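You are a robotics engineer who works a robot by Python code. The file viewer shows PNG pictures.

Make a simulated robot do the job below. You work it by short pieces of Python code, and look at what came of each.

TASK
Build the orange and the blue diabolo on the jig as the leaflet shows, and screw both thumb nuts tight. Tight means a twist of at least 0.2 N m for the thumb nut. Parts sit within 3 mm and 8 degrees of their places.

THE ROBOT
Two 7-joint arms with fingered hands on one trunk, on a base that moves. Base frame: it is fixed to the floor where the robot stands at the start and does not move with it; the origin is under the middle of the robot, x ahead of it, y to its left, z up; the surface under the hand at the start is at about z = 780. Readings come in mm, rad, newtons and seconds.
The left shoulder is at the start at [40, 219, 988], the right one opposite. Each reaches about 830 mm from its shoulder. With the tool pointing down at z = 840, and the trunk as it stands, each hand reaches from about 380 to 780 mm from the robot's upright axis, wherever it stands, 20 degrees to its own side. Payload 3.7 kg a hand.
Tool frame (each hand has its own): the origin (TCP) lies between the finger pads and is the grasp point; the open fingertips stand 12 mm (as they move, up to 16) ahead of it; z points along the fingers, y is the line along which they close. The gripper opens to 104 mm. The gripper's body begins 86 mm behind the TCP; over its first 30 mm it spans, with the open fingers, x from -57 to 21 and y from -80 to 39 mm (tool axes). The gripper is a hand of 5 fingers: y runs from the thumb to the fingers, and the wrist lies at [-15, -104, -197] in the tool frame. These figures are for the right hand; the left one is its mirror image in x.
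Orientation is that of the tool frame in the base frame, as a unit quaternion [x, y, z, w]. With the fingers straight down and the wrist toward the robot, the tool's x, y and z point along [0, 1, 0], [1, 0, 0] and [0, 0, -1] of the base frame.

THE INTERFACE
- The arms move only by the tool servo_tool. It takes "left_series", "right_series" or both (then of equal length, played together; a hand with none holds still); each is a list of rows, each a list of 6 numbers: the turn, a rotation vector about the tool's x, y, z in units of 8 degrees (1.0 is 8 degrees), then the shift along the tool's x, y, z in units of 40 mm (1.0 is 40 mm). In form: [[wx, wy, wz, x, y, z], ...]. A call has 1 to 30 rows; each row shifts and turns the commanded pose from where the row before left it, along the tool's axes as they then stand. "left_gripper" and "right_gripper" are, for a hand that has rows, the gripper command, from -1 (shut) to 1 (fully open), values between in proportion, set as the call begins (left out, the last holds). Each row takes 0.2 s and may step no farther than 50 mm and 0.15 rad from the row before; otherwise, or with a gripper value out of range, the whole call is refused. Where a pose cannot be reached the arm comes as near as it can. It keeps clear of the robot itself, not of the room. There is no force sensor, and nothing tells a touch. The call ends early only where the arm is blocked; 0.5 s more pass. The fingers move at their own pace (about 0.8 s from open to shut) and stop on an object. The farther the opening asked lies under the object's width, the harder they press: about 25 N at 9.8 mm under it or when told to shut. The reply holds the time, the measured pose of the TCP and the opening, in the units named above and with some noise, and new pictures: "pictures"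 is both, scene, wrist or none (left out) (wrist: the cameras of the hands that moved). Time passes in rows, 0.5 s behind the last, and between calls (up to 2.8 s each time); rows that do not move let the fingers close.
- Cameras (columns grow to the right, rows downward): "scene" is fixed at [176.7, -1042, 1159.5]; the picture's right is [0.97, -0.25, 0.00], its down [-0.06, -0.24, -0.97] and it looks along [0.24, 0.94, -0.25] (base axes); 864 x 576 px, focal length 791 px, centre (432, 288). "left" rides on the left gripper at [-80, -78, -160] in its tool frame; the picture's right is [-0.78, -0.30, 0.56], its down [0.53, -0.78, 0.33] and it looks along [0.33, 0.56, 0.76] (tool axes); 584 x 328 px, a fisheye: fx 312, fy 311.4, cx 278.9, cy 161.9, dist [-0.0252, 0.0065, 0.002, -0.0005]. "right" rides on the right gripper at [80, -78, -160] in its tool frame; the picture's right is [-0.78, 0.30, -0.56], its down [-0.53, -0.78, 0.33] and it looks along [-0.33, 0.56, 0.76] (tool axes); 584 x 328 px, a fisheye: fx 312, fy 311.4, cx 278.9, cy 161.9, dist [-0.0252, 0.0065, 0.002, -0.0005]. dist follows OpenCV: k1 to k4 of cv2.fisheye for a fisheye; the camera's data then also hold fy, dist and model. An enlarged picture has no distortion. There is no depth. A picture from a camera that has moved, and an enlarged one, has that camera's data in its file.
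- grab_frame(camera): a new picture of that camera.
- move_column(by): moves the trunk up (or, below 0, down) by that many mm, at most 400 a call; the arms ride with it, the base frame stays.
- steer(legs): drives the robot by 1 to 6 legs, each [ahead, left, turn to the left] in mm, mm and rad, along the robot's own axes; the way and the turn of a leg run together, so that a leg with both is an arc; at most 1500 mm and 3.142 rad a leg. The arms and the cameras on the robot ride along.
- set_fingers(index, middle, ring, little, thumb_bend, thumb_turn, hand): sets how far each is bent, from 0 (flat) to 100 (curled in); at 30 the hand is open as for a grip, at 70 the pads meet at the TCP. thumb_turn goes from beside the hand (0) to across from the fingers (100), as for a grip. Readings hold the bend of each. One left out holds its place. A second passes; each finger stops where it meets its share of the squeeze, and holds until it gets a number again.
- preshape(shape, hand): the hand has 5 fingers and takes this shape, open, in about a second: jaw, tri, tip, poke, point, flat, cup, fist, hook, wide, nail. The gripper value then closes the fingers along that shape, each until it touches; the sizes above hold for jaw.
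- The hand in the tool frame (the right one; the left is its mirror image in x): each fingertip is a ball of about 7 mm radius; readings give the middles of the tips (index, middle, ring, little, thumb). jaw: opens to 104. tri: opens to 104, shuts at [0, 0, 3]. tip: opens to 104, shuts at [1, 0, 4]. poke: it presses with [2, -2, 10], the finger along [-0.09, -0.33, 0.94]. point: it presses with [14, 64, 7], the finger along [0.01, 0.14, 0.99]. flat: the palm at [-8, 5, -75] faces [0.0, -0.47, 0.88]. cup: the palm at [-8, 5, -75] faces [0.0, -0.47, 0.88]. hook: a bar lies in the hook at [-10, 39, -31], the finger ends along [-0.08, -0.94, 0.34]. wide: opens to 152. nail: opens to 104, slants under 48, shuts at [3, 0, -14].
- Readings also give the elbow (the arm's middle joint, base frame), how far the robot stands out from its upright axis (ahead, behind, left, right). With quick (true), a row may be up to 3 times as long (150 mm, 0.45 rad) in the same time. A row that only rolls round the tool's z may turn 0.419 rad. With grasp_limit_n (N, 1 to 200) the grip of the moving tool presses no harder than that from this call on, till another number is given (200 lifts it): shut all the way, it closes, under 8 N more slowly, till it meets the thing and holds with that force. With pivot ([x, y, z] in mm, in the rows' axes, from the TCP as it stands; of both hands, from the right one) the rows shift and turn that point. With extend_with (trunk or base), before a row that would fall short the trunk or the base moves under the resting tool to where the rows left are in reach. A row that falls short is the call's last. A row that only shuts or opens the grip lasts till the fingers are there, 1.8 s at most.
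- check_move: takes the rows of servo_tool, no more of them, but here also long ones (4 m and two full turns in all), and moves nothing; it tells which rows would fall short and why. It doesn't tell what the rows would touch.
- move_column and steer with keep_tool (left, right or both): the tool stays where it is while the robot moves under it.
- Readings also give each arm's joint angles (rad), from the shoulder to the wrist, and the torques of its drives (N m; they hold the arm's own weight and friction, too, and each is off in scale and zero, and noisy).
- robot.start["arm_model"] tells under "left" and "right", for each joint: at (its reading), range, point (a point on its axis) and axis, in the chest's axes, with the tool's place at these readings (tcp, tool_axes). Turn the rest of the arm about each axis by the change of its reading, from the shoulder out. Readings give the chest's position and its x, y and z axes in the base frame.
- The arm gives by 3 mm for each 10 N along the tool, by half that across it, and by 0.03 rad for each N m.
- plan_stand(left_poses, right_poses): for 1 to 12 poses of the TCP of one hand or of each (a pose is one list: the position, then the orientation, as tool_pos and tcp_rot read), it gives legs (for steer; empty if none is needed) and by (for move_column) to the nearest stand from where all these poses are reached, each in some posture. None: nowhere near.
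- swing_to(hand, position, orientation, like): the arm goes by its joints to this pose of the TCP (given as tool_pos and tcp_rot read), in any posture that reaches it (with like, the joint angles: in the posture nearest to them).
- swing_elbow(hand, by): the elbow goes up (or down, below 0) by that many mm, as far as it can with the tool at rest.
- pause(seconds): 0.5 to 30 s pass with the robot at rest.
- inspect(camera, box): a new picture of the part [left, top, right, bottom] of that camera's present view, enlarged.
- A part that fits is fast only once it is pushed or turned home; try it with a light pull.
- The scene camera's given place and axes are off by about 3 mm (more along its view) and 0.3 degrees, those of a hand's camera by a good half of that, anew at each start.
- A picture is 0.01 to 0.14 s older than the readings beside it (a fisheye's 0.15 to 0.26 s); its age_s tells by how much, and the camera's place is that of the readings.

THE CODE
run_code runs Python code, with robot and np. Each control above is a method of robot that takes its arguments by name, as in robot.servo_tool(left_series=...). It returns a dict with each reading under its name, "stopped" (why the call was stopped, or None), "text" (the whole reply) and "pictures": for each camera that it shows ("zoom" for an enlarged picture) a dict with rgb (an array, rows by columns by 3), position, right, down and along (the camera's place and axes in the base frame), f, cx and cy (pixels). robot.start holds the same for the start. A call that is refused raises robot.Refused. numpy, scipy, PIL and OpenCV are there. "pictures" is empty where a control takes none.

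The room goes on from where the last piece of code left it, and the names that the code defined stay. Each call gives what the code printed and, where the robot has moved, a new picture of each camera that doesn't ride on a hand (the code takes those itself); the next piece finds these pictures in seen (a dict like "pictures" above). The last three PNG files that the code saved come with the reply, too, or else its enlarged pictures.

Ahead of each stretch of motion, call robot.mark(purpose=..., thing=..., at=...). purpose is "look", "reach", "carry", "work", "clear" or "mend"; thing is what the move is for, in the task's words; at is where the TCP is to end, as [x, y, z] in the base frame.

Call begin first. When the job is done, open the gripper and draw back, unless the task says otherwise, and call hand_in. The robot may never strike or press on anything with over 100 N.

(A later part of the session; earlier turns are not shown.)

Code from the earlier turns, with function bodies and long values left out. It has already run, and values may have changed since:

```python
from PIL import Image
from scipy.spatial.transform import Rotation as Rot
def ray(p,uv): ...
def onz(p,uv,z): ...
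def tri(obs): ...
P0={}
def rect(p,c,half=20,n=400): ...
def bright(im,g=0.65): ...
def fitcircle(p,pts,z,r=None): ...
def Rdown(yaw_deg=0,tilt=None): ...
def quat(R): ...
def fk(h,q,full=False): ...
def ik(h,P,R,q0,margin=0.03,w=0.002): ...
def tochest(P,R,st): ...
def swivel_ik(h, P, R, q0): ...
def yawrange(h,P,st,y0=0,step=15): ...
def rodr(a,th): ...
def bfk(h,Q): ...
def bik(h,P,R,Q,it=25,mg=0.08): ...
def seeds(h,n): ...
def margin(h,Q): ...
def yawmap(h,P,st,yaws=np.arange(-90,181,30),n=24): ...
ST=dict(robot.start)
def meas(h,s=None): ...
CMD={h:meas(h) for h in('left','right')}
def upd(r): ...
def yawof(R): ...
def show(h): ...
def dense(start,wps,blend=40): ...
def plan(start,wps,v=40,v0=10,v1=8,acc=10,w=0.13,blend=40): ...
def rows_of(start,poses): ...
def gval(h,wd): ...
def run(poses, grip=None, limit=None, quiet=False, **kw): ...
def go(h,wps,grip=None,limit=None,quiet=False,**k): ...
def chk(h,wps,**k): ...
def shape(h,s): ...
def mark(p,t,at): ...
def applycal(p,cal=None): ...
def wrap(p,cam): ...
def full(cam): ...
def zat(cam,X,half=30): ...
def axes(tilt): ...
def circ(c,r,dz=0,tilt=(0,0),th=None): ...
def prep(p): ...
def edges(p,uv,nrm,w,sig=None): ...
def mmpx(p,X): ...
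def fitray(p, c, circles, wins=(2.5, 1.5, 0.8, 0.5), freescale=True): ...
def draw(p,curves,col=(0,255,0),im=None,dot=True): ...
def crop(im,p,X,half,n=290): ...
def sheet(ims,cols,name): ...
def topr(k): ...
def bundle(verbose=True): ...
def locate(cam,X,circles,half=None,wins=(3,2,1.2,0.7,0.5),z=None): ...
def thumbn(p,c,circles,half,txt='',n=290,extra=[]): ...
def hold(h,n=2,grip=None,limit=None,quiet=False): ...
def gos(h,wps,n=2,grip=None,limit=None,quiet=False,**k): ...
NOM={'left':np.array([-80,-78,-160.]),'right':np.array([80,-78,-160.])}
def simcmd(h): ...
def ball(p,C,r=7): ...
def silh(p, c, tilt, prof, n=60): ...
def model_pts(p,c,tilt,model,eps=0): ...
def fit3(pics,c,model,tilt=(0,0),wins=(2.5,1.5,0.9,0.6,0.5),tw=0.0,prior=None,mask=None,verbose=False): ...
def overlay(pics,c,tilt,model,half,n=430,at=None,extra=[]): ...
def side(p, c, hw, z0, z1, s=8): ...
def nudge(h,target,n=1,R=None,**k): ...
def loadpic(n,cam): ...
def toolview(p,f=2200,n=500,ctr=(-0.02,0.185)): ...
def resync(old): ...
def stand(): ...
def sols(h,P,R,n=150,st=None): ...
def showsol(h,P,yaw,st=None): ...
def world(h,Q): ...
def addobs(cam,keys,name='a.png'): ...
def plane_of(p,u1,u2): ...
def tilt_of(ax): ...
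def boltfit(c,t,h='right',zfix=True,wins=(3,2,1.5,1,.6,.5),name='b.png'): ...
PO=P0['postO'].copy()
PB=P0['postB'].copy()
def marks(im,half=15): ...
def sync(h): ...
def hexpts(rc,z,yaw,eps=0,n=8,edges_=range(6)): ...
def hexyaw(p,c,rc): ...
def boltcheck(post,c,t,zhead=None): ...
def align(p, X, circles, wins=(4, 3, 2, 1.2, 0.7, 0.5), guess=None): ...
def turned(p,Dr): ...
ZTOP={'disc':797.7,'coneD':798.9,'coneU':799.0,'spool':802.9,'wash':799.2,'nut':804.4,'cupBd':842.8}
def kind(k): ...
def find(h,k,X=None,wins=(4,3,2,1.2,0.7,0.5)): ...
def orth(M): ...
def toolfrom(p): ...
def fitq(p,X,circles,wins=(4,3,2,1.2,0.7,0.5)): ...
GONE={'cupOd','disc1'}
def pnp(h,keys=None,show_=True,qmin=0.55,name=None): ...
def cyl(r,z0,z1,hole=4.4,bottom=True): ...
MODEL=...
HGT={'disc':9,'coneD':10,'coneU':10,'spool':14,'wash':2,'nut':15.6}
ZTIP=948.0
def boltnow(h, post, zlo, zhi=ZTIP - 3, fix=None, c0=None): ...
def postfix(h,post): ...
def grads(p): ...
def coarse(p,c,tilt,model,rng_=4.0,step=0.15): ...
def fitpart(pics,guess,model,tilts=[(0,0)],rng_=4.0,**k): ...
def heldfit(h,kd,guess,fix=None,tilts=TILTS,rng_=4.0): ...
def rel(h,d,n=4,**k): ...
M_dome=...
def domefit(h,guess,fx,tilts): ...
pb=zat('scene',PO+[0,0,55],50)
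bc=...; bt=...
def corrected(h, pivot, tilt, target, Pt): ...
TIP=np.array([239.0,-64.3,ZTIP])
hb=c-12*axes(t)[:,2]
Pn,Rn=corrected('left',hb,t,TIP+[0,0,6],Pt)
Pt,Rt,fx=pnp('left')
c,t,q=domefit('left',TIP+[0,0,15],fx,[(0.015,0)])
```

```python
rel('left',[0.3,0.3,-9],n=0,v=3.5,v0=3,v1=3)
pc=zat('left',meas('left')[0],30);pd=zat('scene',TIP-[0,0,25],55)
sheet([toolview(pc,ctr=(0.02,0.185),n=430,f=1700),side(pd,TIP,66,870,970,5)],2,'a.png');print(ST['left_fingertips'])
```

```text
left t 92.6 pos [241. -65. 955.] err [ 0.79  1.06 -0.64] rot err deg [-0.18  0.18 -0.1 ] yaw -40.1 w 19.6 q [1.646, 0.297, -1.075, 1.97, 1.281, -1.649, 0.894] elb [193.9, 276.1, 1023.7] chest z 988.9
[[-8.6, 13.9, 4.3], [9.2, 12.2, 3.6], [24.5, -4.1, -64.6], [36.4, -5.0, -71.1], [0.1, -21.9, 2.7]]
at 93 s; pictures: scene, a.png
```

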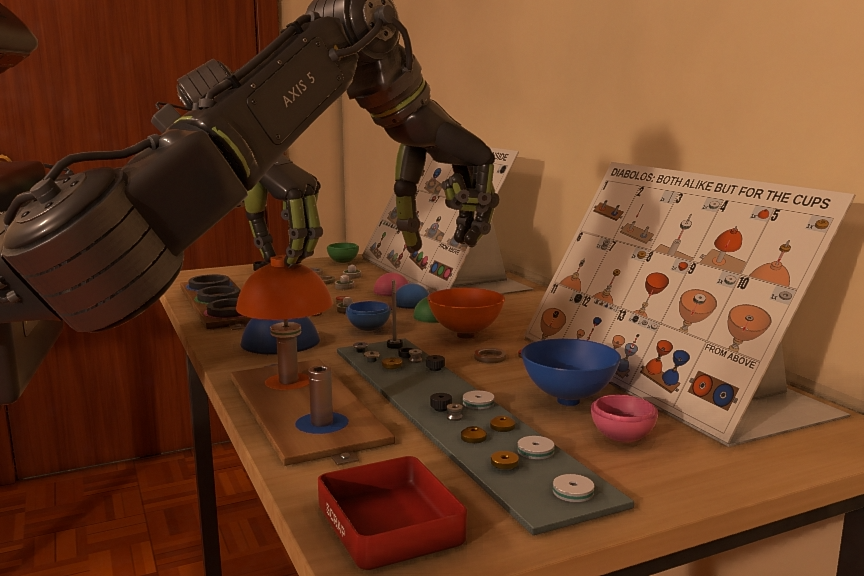

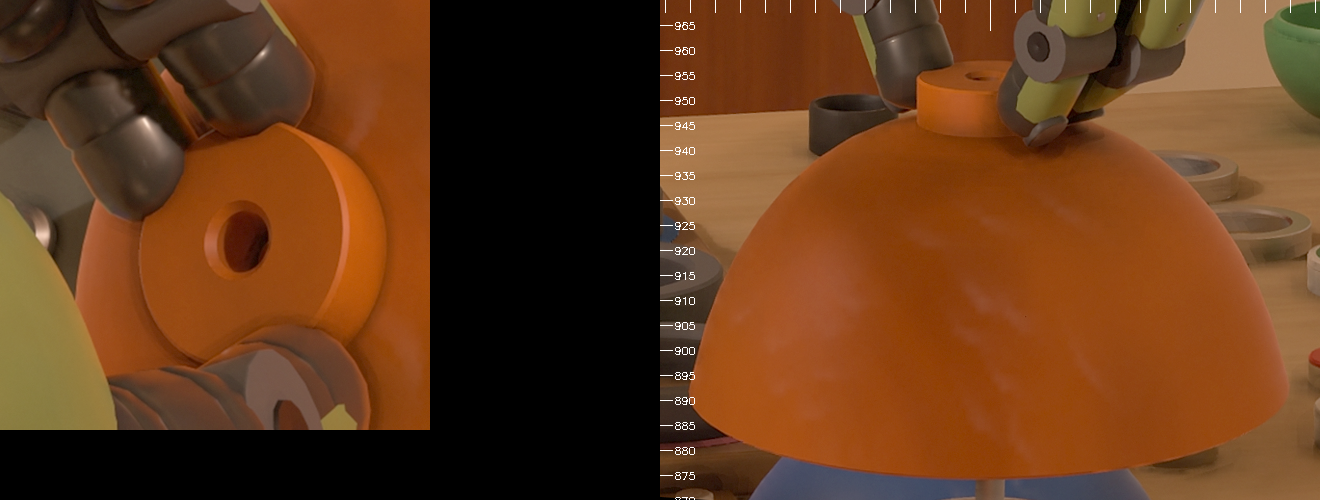

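```python
rel('left',[[0,0,-12],[-0.5,0,-73]],n=0,v=18,v0=5,v1=5,acc=6)
pd=zat('scene',PO+[0,0,40],60);a=side(pd,PO,66,800,965,5)
mark('clear','orange cup (mouth down)',CMD['left'][0]+[0,0,100])
hold('left',2,grip=44)
pd=zat('scene',PO+[0,0,40],70);sheet([a,side(pd,PO,66,800,965,5)],2,'a.png')
```

```text
left t 94.5 pos [239.5 -67.  882.1] err [-0.21 -0.94 -0.54] rot err deg [-0.29  0.13  0.05] yaw -40.0 w 19.6 q [1.525, 0.339, -1.194, 2.072, 1.136, -1.557, 0.944] elb [192.2, 286.3, 980.6] chest z 985.4
left t 95.9 pos [239.7 -66.6 882.1] err [-0.01 -0.54 -0.54] rot err deg [-0.29  0.13  0.05] yaw -40.0 w 44.5 q [1.524, 0.34, -1.194, 2.07, 1.138, -1.557, 0.942] elb [192.2, 286.3, 980.6] chest z 985.4
at 96 s; pictures: scene, a.png
```

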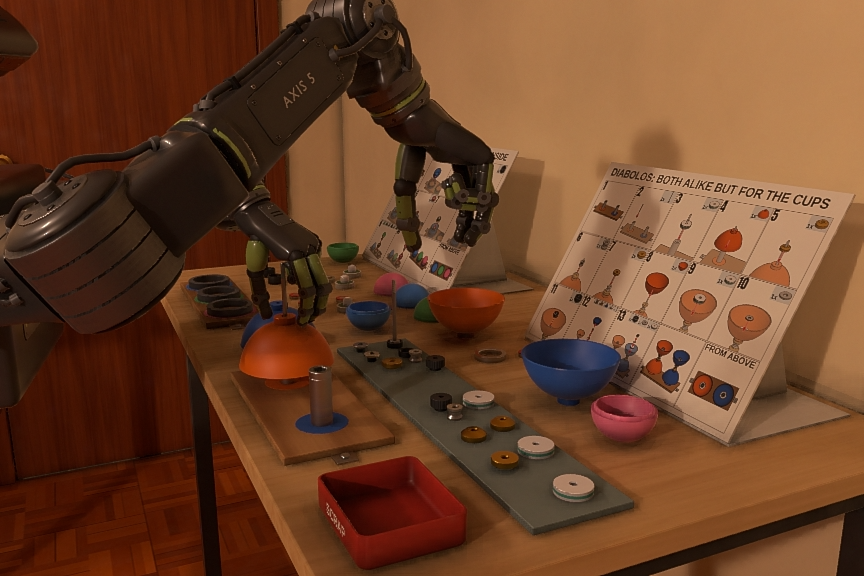

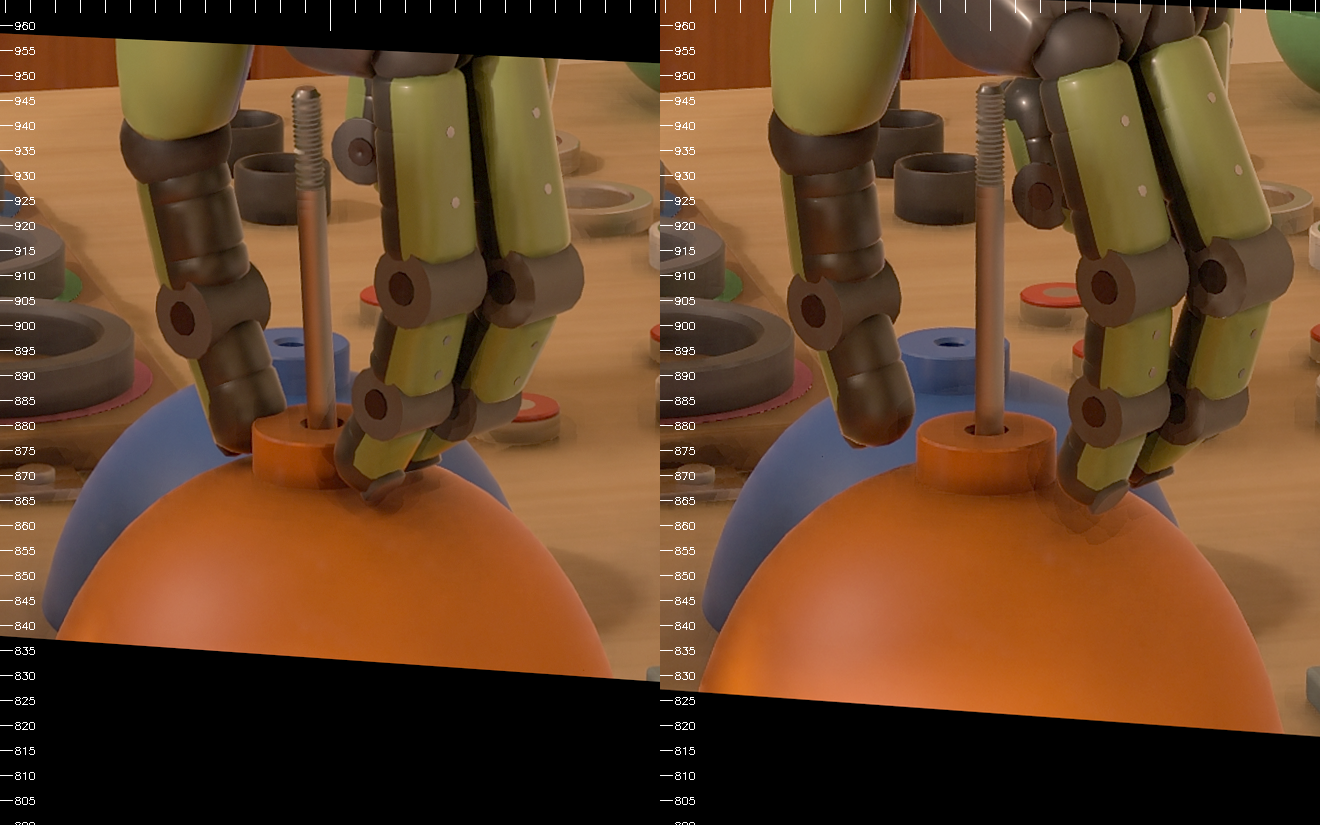

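```python
GONE|={'cupOd','disc1','postO'}
mark('reach','brass cone (cone up)',P0['coneU1']+[0,0,-13])
shape('right','nail')
Pl,Rl_=CMD['left']
pl_=plan(CMD['left'],[(Pl+[0,0,115],Rl_,25),([490,105,975],Rdown(-25))],v=40)
Rp=Rdown(-14);X=np.r_[P0['coneU1'][:2],799.]
pr=plan(CMD['right'],[(X+[-5,0,70],Rp),(X+[0,0,12],Rp)],v=35,v1=6)
run({'left':pl_,'right':pr+[pr[-1]]*4},grip={'right':38})
print(ST['right_fingertips'],ST['right_bend'])
Pt,Rt,fx=pnp('right',name='a.png')
def findpart(h,k,fx,X=None):
    kd=kind(k);X=np.r_[(P0[k] if X is None else X)[:2],ZTOP[kd]]
    c,t,q,pa,pb=heldfit(h,kd,X,fx,tilts=[(0,0)],rng_=5)
    p=pa;u,s=coarse(p,X,(0,0),MODEL[kd],5);c1,_,q1=fit3([p],onz(p,u,X[2]),MODEL[kd],prior=[.02,.02,100,300,300],wins=(1,.7,.5))
    print(k,'two-view',c,np.degrees(t),q,'hand only',c1,q1,'vs map',c1[:2]-P0[k][:2])
    return c1,overlay([pa,pb],c1,(0,0),MODEL[kd],MODEL[kd][0]['r']+14)
X,ims=findpart('right','coneU1',fx);sheet(ims,2,'b.png');print('in tool',Rt.T@(X-Pt))
```

```text
right nail 95.5 [32.0, 92.0, 95.0, 96.0, 34.0, 98.0] [[2.1, 55.9, 2.7], [-9.0, -3.1, -45.1], [-24.6, -7.1, -54.7], [-36.3, -7.7, -62.2], [-1.2, -59.4, 2.5]]
left t 100.2 pos [490.3 105.3 975.5] err [0.3 0.3 0.5] rot err deg [ 0.   -0.   -0.07] yaw -25.1 w 44.5 q [1.686, 0.389, -1.075, 1.059, 1.258, -1.456, 0.183] elb [184.2, 304.9, 1029.4] chest z 985.9
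right t 100.2 pos [ 421.  -283.7  811.9] err [1.25 1.13 0.9 ] rot err deg [ 0.13  0.39 -0.13] yaw -14.1 w 37.9 q [1.557, 0.89, -1.477, 1.717, 1.004, -1.349, 1.114] elb [102.0, -472.2, 985.6] chest z 985.9
[[1.0, 26.2, -13.6], [-9.3, -4.1, -46.7], [-24.6, -7.1, -54.7], [-36.2, -8.5, -61.8], [1.0, -26.5, -15.0]] [65.0, 93.0, 95.0, 96.0, 45.0, 100.0]
pnp ['disc2', 'spool2'] true TCP [ 421.34 -283.74  811.84] -cmd [1.59 1.09 0.84] sd [0.47 0.21 0.97] rot [-0.    0.01  0.01] res 0.02523712170368242
coneU1 two-view [ 419.67 -284.76  798.83] [-0.02  0.08] [0.84, 0.73, 0.04] hand only [ 419.56 -284.66  799.  ] [0.84] vs map [-0.19  0.17]
in tool [-1.32 -1.44 12.85]
at 100 s; pictures: scene, a.png, b.png
```

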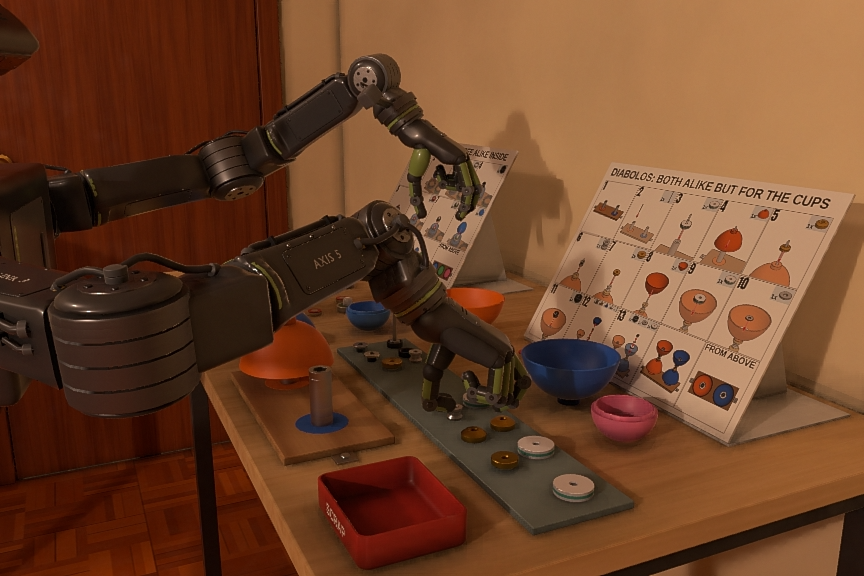

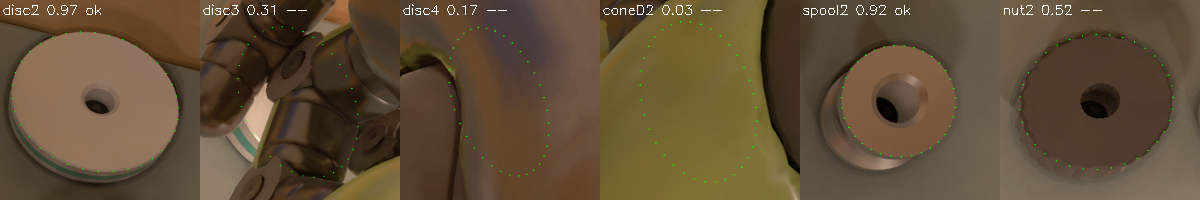

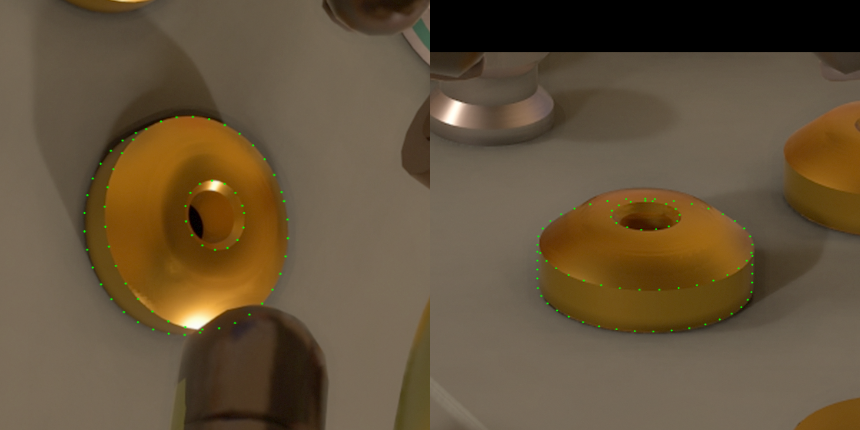

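```python
def goto(h,target,Pt,R=None,n=4,via=None,**k):
    P,R0=CMD[h];d=np.asarray(target,float)-Pt;R=R0 if R is None else R
    wps=[(P+d,R)] if via is None else [(P+d+[0,0,via],R,via/2),(P+d,R)]
    return gos(h,wps,n=n,**k)
G=np.r_[X[:2],784.6]-1.0*Rp[:,0]
goto('right',G,Pt,via=14,v=10,v0=6,v1=3,acc=4)
Pt,Rt,fx=pnp('right');print('in tool',Rt.T@(X-Pt),ST['right_fingertips'])
pb=zat('scene',X,40);Image.fromarray(side(pb,X,50,775,825,11)).save('b.png')
Image.fromarray(bright(zat('right',X,45)['rgb'])).save('a.png')
```

```text
right t 102.1 pos [ 416.9 -285.9  784.1] err [-0.83  0.82  0.34] rot err deg [ 0.13  0.39 -0.13] yaw -14.1 w 37.9 q [1.503, 0.904, -1.491, 1.731, 0.958, -1.307, 1.141] elb [96.0, -477.1, 973.0] chest z 985.9
pnp ['disc2', 'spool2', 'nut2'] true TCP [ 418.14 -286.14  784.85] -cmd [0.41 0.58 1.09] sd [0.46 0.16 0.81] rot [-0.01  0.05 -0.09] res 0.10447577478589132
in tool [  1.77   0.95 -14.16] [[1.0, 26.2, -13.6], [-9.3, -4.1, -46.7], [-24.6, -7.1, -54.7], [-36.2, -8.5, -61.8], [1.0, -26.5, -15.0]]
at 102 s; pictures: scene, b.png, a.png
```

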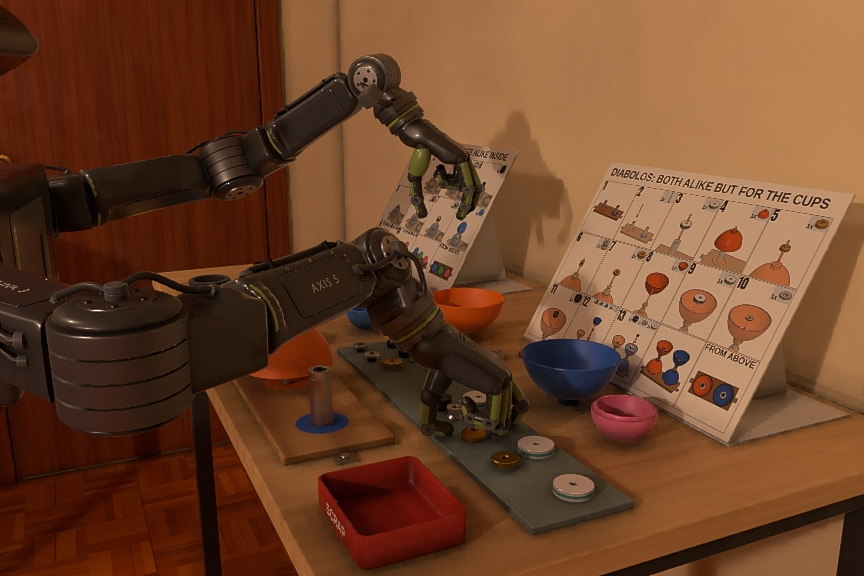

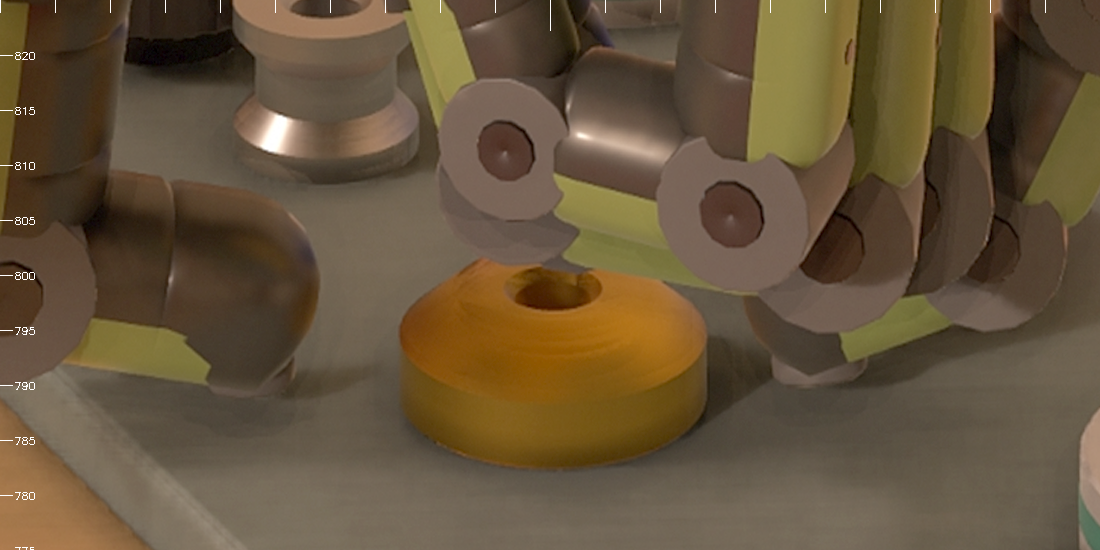

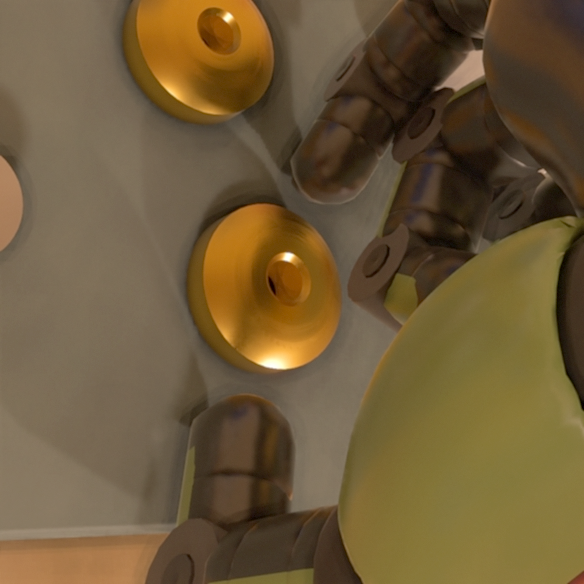

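```python
rel('right',0.9*Rp[:,1]+0.5*Rp[:,0]+[0,0,-1.2],n=0,quiet=True)
hold('right',5,grip=0,limit=5)
print(ST['right_fingertips'])
pb=zat('scene',X,40);a=side(pb,X,40,780,820,11)
mark('carry','brass cone (cone up)',PO+[0,0,70])
rel('right',[0,0,8],n=4,v=8,v0=8)
print(ST['right_fingertips'])
pb=zat('scene',X,40);sheet([a,side(pb,X,40,780,820,11)],1,'b.png')
Image.fromarray(bright(zat('right',X+[0,0,8],35)['rgb'])).save('a.png')
```

```text
right t 104.6 pos [ 417.5 -286.   784. ] err [-1.23  0.45  1.44] rot err deg [ 0.13  0.39 -0.13] yaw -14.1 w 20.8 q [1.503, 0.901, -1.489, 1.726, 0.958, -1.306, 1.14] elb [98.3, -473.9, 976.8] chest z 986.1
[[3.1, 16.7, -12.6], [-7.6, -3.3, -56.3], [-24.9, -7.3, -63.2], [-35.6, -6.9, -67.7], [3.1, -19.3, -14.7]]
right t 105.9 pos [ 417.7 -286.2  791.9] err [-1.03  0.25  1.34] rot err deg [ 0.13  0.39 -0.13] yaw -14.1 w 20.6 q [1.513, 0.902, -1.482, 1.728, 0.969, -1.319, 1.129] elb [97.6, -473.8, 977.0] chest z 986.1
[[3.1, 16.7, -12.6], [-8.0, -2.0, -57.4], [-24.6, -5.4, -64.4], [-36.1, -6.1, -69.0], [2.2, -19.9, -15.2]]
at 106 s; pictures: scene, b.png, a.png
```

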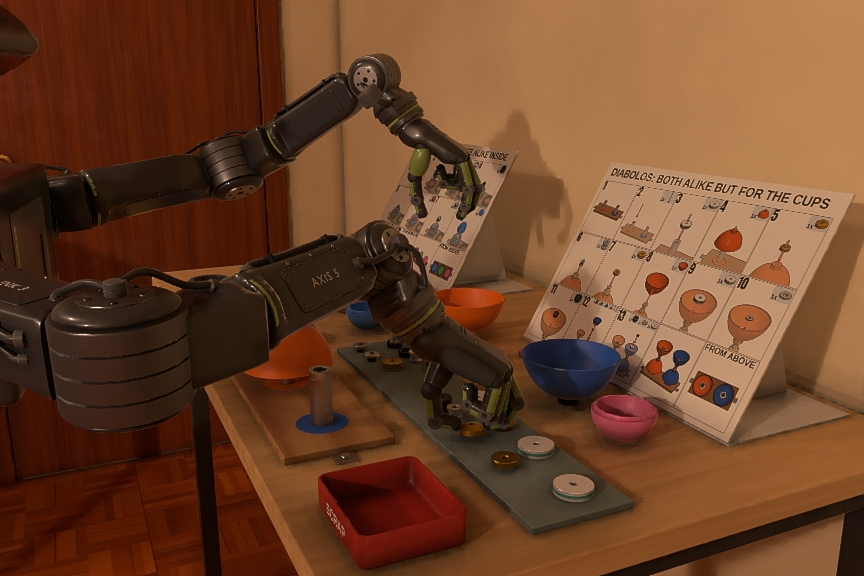

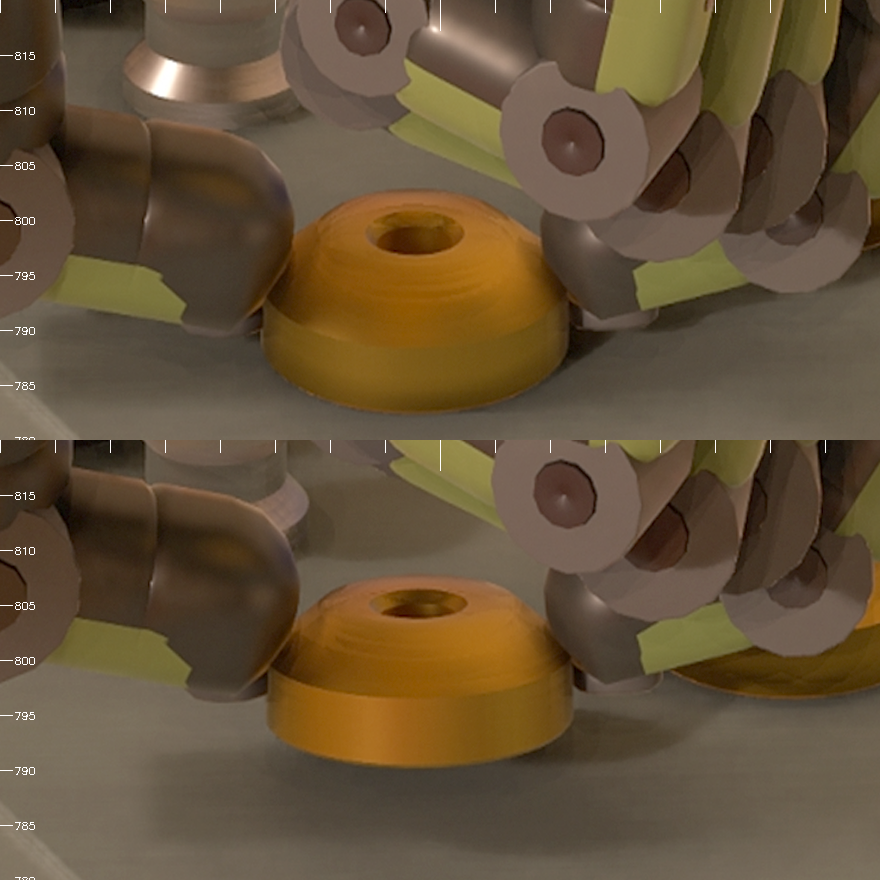

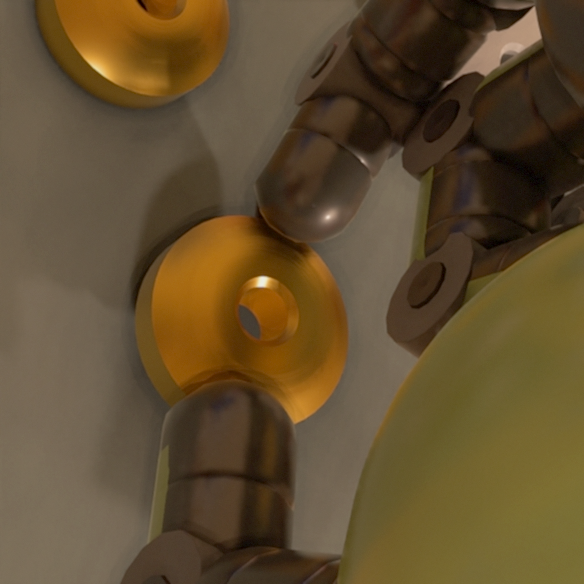

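```python
def tiltsabout(R,degs): 
    return [tuple((np.radians(d)*R[:,1])[:2]) for d in degs]
Pt,Rt,fx=pnp('right')
c,t,q,pa,pb=heldfit('right','coneU',X+[-1.5,1,7],fx,tilts=tiltsabout(Rp,[-16,-12,-8,-4,0,4,8,12,16]))
print(c,np.degrees(t),q,'in tool',Rt.T@(c-Pt),'axis in tool',np.degrees(Rt.T@axes(t)[:,2]))
ims=overlay([pa,pb],c,t,MODEL['coneU'],28)
hold('right',5,quiet=True)
Pt,Rt,fx=pnp('right')
c,t,q,pa,pb=heldfit('right','coneU',c,fx,tilts=[t])
print(c,np.degrees(t),q,'in tool',Rt.T@(c-Pt),'axis in tool',np.degrees(Rt.T@axes(t)[:,2]))
sheet(ims+overlay([pa,pb],c,t,MODEL['coneU'],28),2,'a.png')
```

```text
pnp ['disc2', 'spool2', 'nut2'] true TCP [ 419.15 -286.64  792.17] -cmd [ 0.42 -0.19  1.61] sd [0.44 0.15 0.83] rot [ 0.    0.07 -0.09] res 0.11646097754982776
[ 417.59 -283.98  805.15] [-7.65  2.2 ] [0.64, 0.69, 0.1] in tool [  2.21  -2.21 -12.97] axis in tool [  7.98   0.05 -56.74]
pnp ['disc2', 'spool2', 'nut2'] true TCP [ 419.14 -286.44  791.98] -cmd [0.41 0.01 1.42] sd [0.44 0.15 0.83] rot [-0.    0.06 -0.08] res 0.09604876866975509
[ 417.6  -283.74  804.97] [-7.85  2.22] [0.67, 0.73, 0.08] in tool [  2.25  -2.2  -12.98] axis in tool [  8.18   0.03 -56.71]
at 107 s; pictures: scene, a.png
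```

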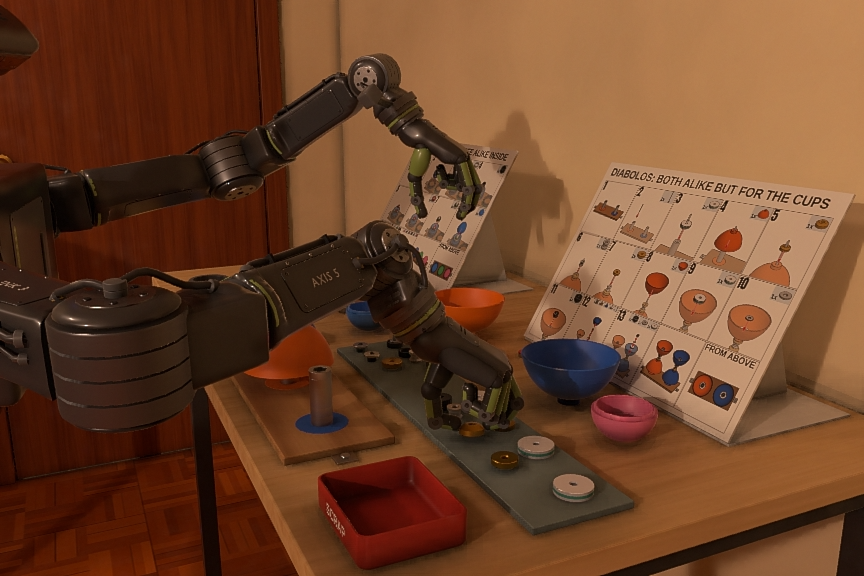

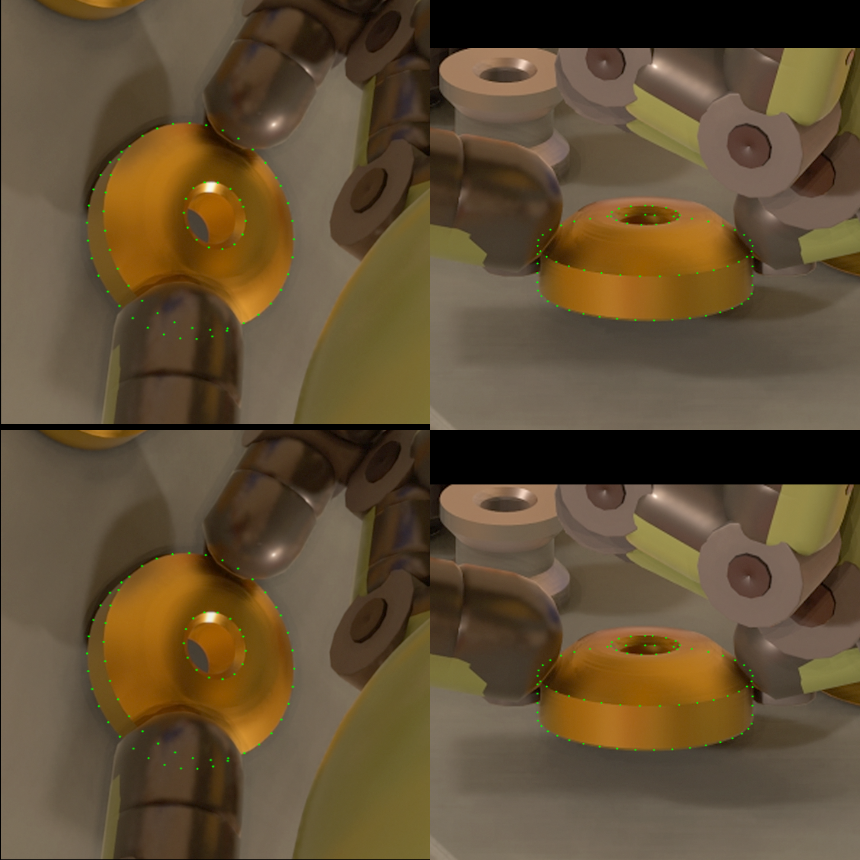

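```python
GONE.add('coneU1')
def levelpose(ct,at,hgt,target,yaw):
    # tool pose that puts the part (top centre ct, up axis at; tool frame) upright with its underside at target
    R0=Rdown(yaw);R=axes(tilt_of(R0@at)).T@R0
    return np.asarray(target,float)+[0,0,hgt]-R@ct,R
def carry(h,kd,ct,at,tip,yaw,gap=7,lift=60,n=4):
    Pn,Rn=levelpose(ct,at,HGT[kd],tip+[0,0,gap],yaw);P,R=CMD[h]
    d=(P-Pn)*[1,1,0];d/=np.linalg.norm(d)
    wps=[(P+[0,0,lift]-8*d,R),(Pn+60*d+[0,0,30],Rn,45),(Pn+[0,0,15],Rn,12),(Pn,Rn)]
    tx=chk(h,wps)
    if not tx.startswith('every'): print(tx);return False
    gos(h,wps,n=n,v=38,v0=8,v1=5,acc=9);return True
def hovercheck(h,kd,ct,at,tip,zlo,name='a.png',tilts=None):
    Pt,Rt,fx=pnp(h)
    pa,pb,m=boltnow(h,tip,zlo,fix=fx)
    bc,bt,q=fit3([pa,pb],np.r_[tip[:2],ZTIP],m,prior=[.05,.05,50,10,10],wins=(3,2,1.5,1,.6,.5));print('bolt tip',bc,np.degrees(bt),q)
    t0=tilt_of(Rt@at)
    c,t,q,pc,pd=heldfit(h,kd,Pt+Rt@ct,fx,tilts=tilts or [tuple(t0)]+[tuple(t0+np.array(x)) for x in tiltsabout(Rt,[-8,-4,4,8])])
    bot=c-HGT[kd]*axes(t)[:,2]
    print(kd,c,'tilt',np.degrees(t),q,'in tool',Rt.T@(c-Pt),'OFFSET',bot-bc)
    sheet(overlay([pa,pb],bc,bt,m,45,at=bc-[0,0,20])+overlay([pc,pd],c,t,MODEL[kd],MODEL[kd][0]['r']+14,extra=[circ(bc,2)],at=c-[0,0,5]),2,name)
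    return dict(c=c,t=t,bot=bot,bc=bc,Pt=Pt,Rt=Rt)
ct=Rt.T@(c-Pt);at=Rt.T@axes(t)[:,2]
carry('right','coneU',ct,at,TIP,15)
hc=hovercheck('right','coneU',ct,at,TIP,883)
```

```text
right t 111.5 pos [242.4 -64.  954.3] err [1.17 0.09 2.47] rot err deg [-0.02 -0.09  0.15] yaw 15.1 w 20.6 q [1.829, 0.632, -1.241, 2.145, 1.426, -1.55, 1.314] elb [142.6, -414.1, 1060.0] chest z 983.4
pnp ['coneD1', 'spool1', 'wash1', 'wash2', 'postB', 'cupBd'] true TCP [242.13 -62.58 955.16] -cmd [0.91 1.51 3.33] sd [0.27 0.82 0.28] rot [0.12 0.17 0.08] res 0.1473677331470924
bolt tip [238.49 -64.37 948.  ] [ 0.08 -0.04] [0.62, 0.82]
coneU [240.38 -62.31 966.91] tilt [-6.26 -1.9 ] [0.71, 0.57, 0.57] in tool [  2.42  -1.65 -11.51] OFFSET [2.23 0.96 8.97]
at 111 s; pictures: scene, a.png
```

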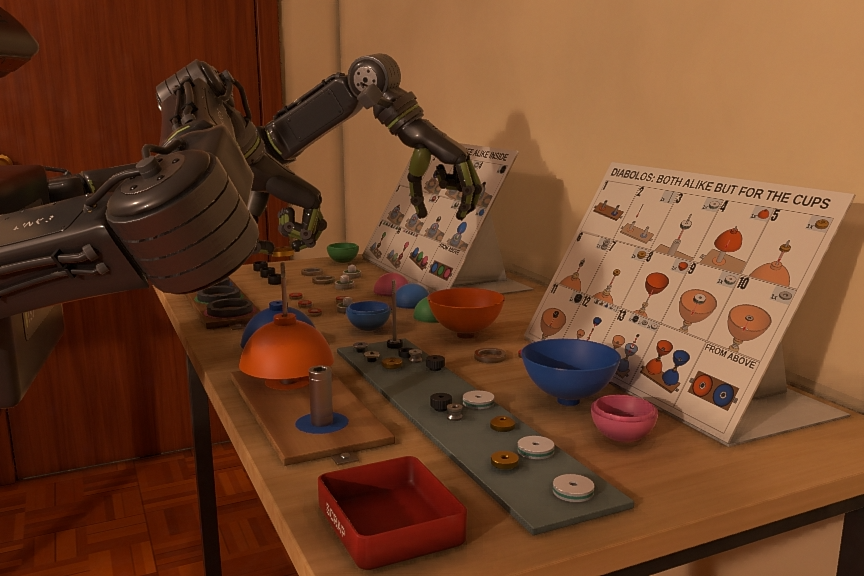

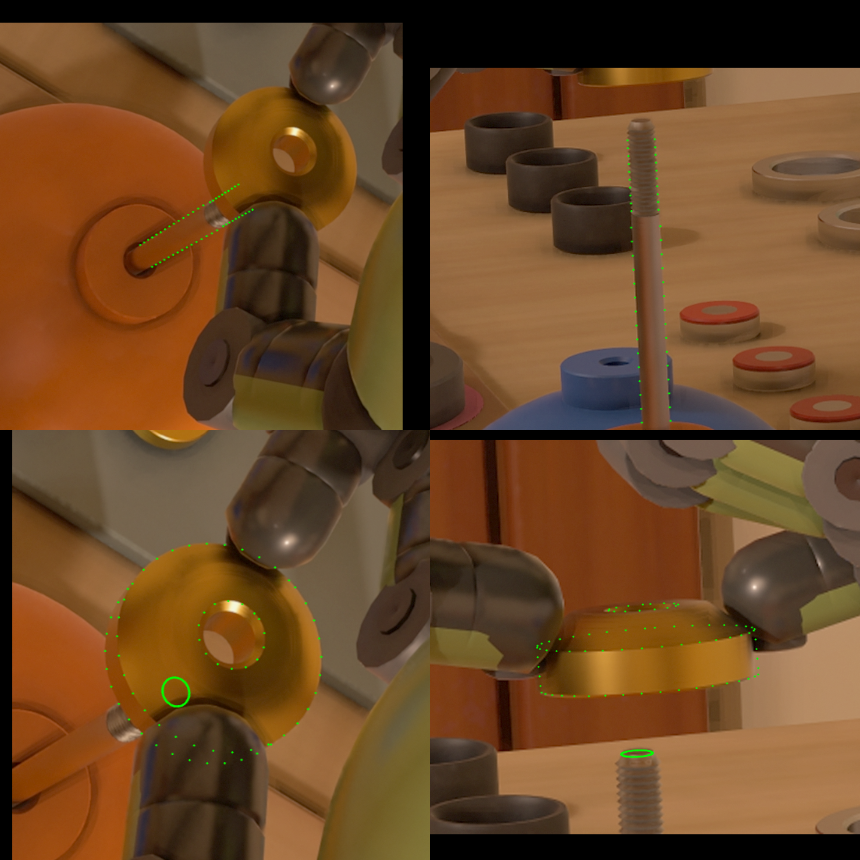

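```python
def thread(h,hc,depth,tiltfrac=1.0,v=4):
    Pn,Rn=corrected(h,hc['bot'],hc['t']*tiltfrac,hc['bc']+[0,0,3.0],hc['Pt'])
    ps=plan(CMD[h],[(Pn,Rn)],v=5,v0=5,v1=4,w=0.08);ps+=plan(ps[-1],[(Pn-[0,0,3+depth],Rn)],v=v,v0=2.5,v1=v,acc=1.5)
    run({h:ps})
def look(h,X,half=32,name='a.png'):
    pc=zat(h,X,half+3);pd=zat('scene',X,half)
    sheet([bright(pc['rgb']),side(pd,X,half*1.1,X[2]-half,X[2]+half,int(292/half))],2,name)
thread('right',hc,11)
look('right',TIP-[0,0,5])
```

```text
right t 113.1 pos [239.7 -64.1 932.4] err [0.76 0.76 0.49] rot err deg [-0.16  0.16 -0.13] yaw 14.9 w 20.7 q [1.735, 0.709, -1.223, 2.201, 1.395, -1.452, 1.347] elb [133.6, -431.3, 1033.2] chest z 983.4
at 113 s; pictures: scene, a.png
```

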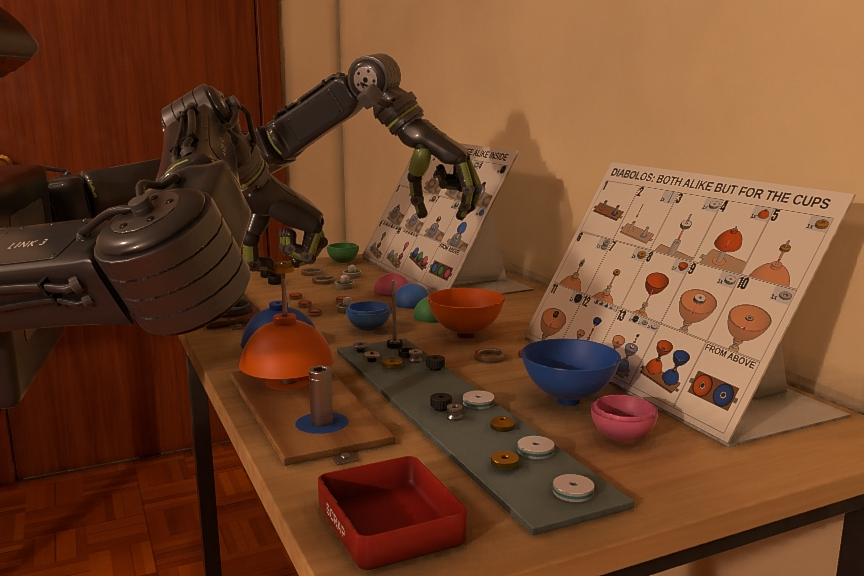

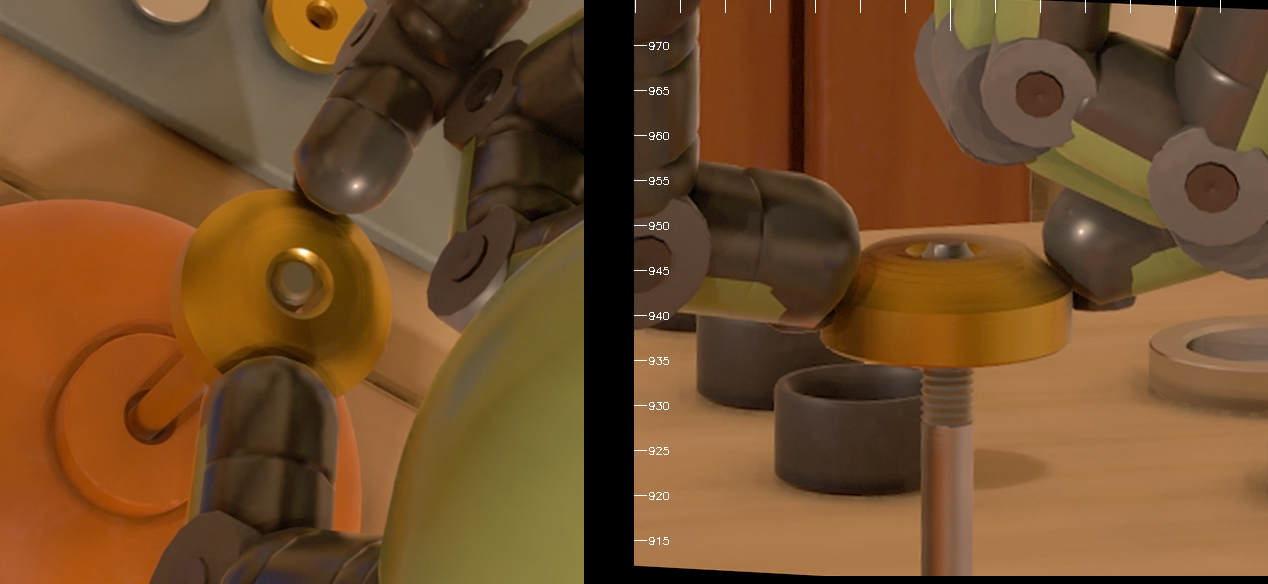

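```python
rel('right',[0,0,-50],n=0,v=16,v0=6,v1=6,acc=6)
mark('clear','brass cone (cone up)',CMD['right'][0]+[0,0,90])
hold('right',2,grip=40)
look('right',TIP-[0,0,40],45)
```

```text
right t 114.6 pos [239.8 -63.7 883.9] err [0.86 1.16 1.99] rot err deg [-0.16  0.16 -0.13] yaw 14.9 w 20.7 q [1.642, 0.737, -1.307, 2.272, 1.253, -1.382, 1.389] elb [133.5, -440.6, 1008.8] chest z 985.0
right t 116.1 pos [239.8 -63.7 884.1] err [0.86 1.16 2.19] rot err deg [-0.16  0.16 -0.13] yaw 14.9 w 41.0 q [1.642, 0.737, -1.307, 2.271, 1.253, -1.382, 1.389] elb [136.3, -439.7, 1007.5] chest z 985.0
at 116 s; pictures: scene, a.png
```

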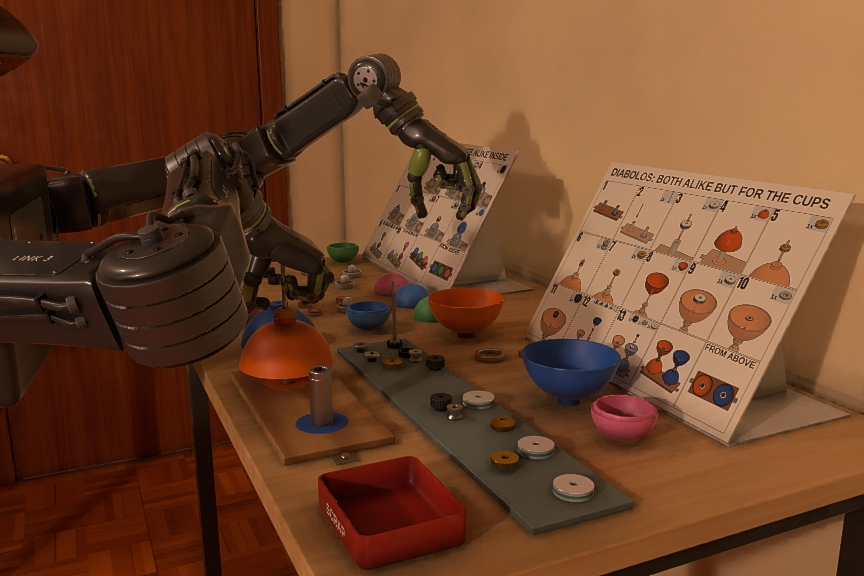

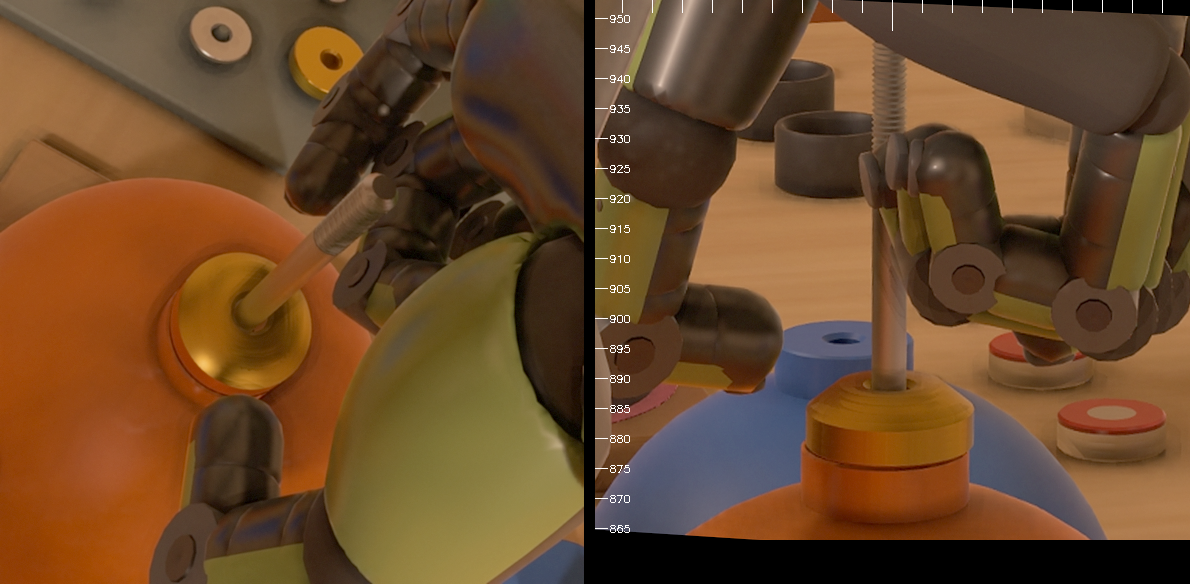

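```python
def ringpts(c,r,z,n=36):
    a=np.linspace(0,2*np.pi,n,endpoint=False);return np.c_[c[0]+r*np.cos(a),c[1]+r*np.sin(a),np.full(n,z)]
def rod(c,z0,z1): return np.c_[np.tile(c[:2],(12,1)),np.linspace(z0,z1,12)]
def bowlpts(c,z0): return np.vstack([ringpts(c,60,z0+62),ringpts(c,55,z0+42),ringpts(c,40,z0+20)])
def domepts(c,zt): return np.vstack([ringpts(c,60,zt-62),ringpts(c,55,zt-42),ringpts(c,40,zt-20),ringpts(c,14,zt,8)])
def quad(a,b,c,d):
    s=np.linspace(0,1,25)[:,None,None];t=np.linspace(0,1,20)[None,:,None];a,b,c,d=map(np.array,(a,b,c,d))
    return ((1-t)*((1-s)*a+s*b)+t*((1-s)*d+s*c)).reshape(-1,3)
OBST={'boltO':rod(PO,855,948),'domeO':domepts(PO,879),'postB':rod(PB,800,856),'bolt1':rod(np.array([402.,46]),800,890),'cupOu':bowlpts(P0['cupOu'],781),'cupBu':bowlpts(P0['cupBu'],781),'cupBd':domepts(P0['cupBd'],843),
 'leaf':quad([607,50,784],[686,-354,784],[827,-335,1046],[754,77,1046]),'leaf2':quad([549,333,784],[466,682,784],[610,715,1046],[695,366,1046])}
def segd(a,b,X):
    d=b-a;t=np.clip((X-a)@d/max(d@d,1e-9),0,1);return np.linalg.norm(X-a-t[:,None]*d,axis=1).min()
def clearance(h,poses,verbose=True):
    q=np.array(ST[h+'_joint angles'])[None];st=stand();sg=1 if h=='right' else -1;worst={}
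    for P,R in poses:
        p,r=tochest(P,R,st);q,e,pts=bik(h,p[None],r[None],q,it=12,mg=0.02)
        Rz=Rot.from_euler('z',st[2],degrees=True).as_matrix();pts=pts[0]@Rz.T+[st[0],st[1],987+st[3]]
        W=P+R@[-15*sg,-104,-197];C=P+R@NOM[h]
        parts={'upper':(pts[1],pts[3],50),'elbow':(pts[3],pts[3],65),'fore':(pts[3],W,48),'base':(W,P+R@[-15*sg,-45,-118],42),'stalk':(W,C,15),'cam':(C,C,24)}
        for n,(a,b,rr) in parts.items():
            for o,X in OBST.items():
                d=segd(a,b,X)-rr
                if d<worst.get((n,o),1e9): worst[(n,o)]=d
    w=sorted(worst.items(),key=lambda x:x[1])[:4]
    if verbose: print('clearance',[(k,round(v)) for k,v in w],'elbow',pts[3].round(),'q',q[0])
    return w[0][1]
def leave_to(h,X,yaw,hover=28,ztop=985,shift=(0,0)):
    P,R=CMD[h];X=np.asarray(X,float);Rn=Rdown(yaw);d=(X-P)*[1,1,0];L=np.linalg.norm(d);d/=L
    return [(np.r_[P[:2]+shift,ztop],R,18),(np.r_[(P+d*min(110,L*0.65))[:2],ztop-12],Rn,40),(X+[0,0,hover+45],Rn,25),(X+[0,0,hover],Rn)]
for k,y in(('spool1',30),('coneD1',30),('coneD1',45)):
    wps=leave_to('right',P0[k],y,hover=-2);clearance('right',plan(CMD['right'],wps))
```

```text
clearance [(('base', 'boltO'), 41), (('fore', 'boltO'), 58), (('base', 'bolt1'), 69), (('stalk', 'boltO'), 76)] elbow [ 187. -343.  974.] q [ 1.52  0.4  -1.46  1.52  1.14 -1.13  0.66]
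clearance [(('stalk', 'boltO'), 35), (('cam', 'boltO'), 37), (('fore', 'boltO'), 38), (('base', 'boltO'), 42)] elbow [ 174. -375.  971.] q [ 1.51  0.51 -1.46  1.72  1.1  -1.16  0.76]
clearance [(('cam', 'boltO'), 13), (('stalk', 'boltO'), 22), (('base', 'boltO'), 41), (('base', 'domeO'), 57)] elbow [ 170. -380.  957.] q [ 1.46  0.53 -1.39  1.66  1.26 -1.09  0.37]
at 116 s; pictures: none, as the robot has not moved
```

```python
X=np.r_[P0['spool1'][:2],ZTOP['spool']]
mark('reach','spool',X)
sync('right');R=CMD['right'][1]
go('right',leave_to('right',X,30,shift=-3*R[:2,0]),v=40,v0=8,v1=8)
shape('right','tri')
Pt,Rt,fx=pnp('right')
X,ims=findpart('right','spool1',fx);sheet(ims,2,'b.png');print('in tool',Rt.T@(X-Pt))
```

```text
right t 119.1 pos [416.9 -27.6 829.8] err [ 0.41 -2.76 -1.1 ] rot err deg [-0.21 -0.14 -0.16] yaw 29.8 w 41.0 q [1.567, 0.396, -1.428, 1.513, 1.182, -1.18, 0.642] elb [186.3, -343.6, 990.2] chest z 984.4
right tri 97.1 [31.0, 35.0, 95.0, 96.0, 32.0, 96.0] [[8.1, 57.1, 3.8], [-9.2, 52.5, 3.8], [-25.1, -6.6, -55.0], [-36.4, -8.0, -62.0], [1.6, -59.0, 2.1]]
pnp ['coneD1', 'spool1', 'wash1', 'wash2'] true TCP [418.76 -26.57 830.99] -cmd [ 2.27 -1.73  0.09] sd [0.23 0.2  0.5 ] rot [-0.01  0.03 -0.06] res 0.07303886915655511
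spool1 two-view [416.55 -24.88 802.89] [0.19 0.24] [0.88, 0.66, 0.1] hand only [416.6  -24.87 802.9 ] [0.87] vs map [ 0.12 -0.03]
in tool [ 2.66 -0.98 28.08]
at 120 s; pictures: scene, b.png
```

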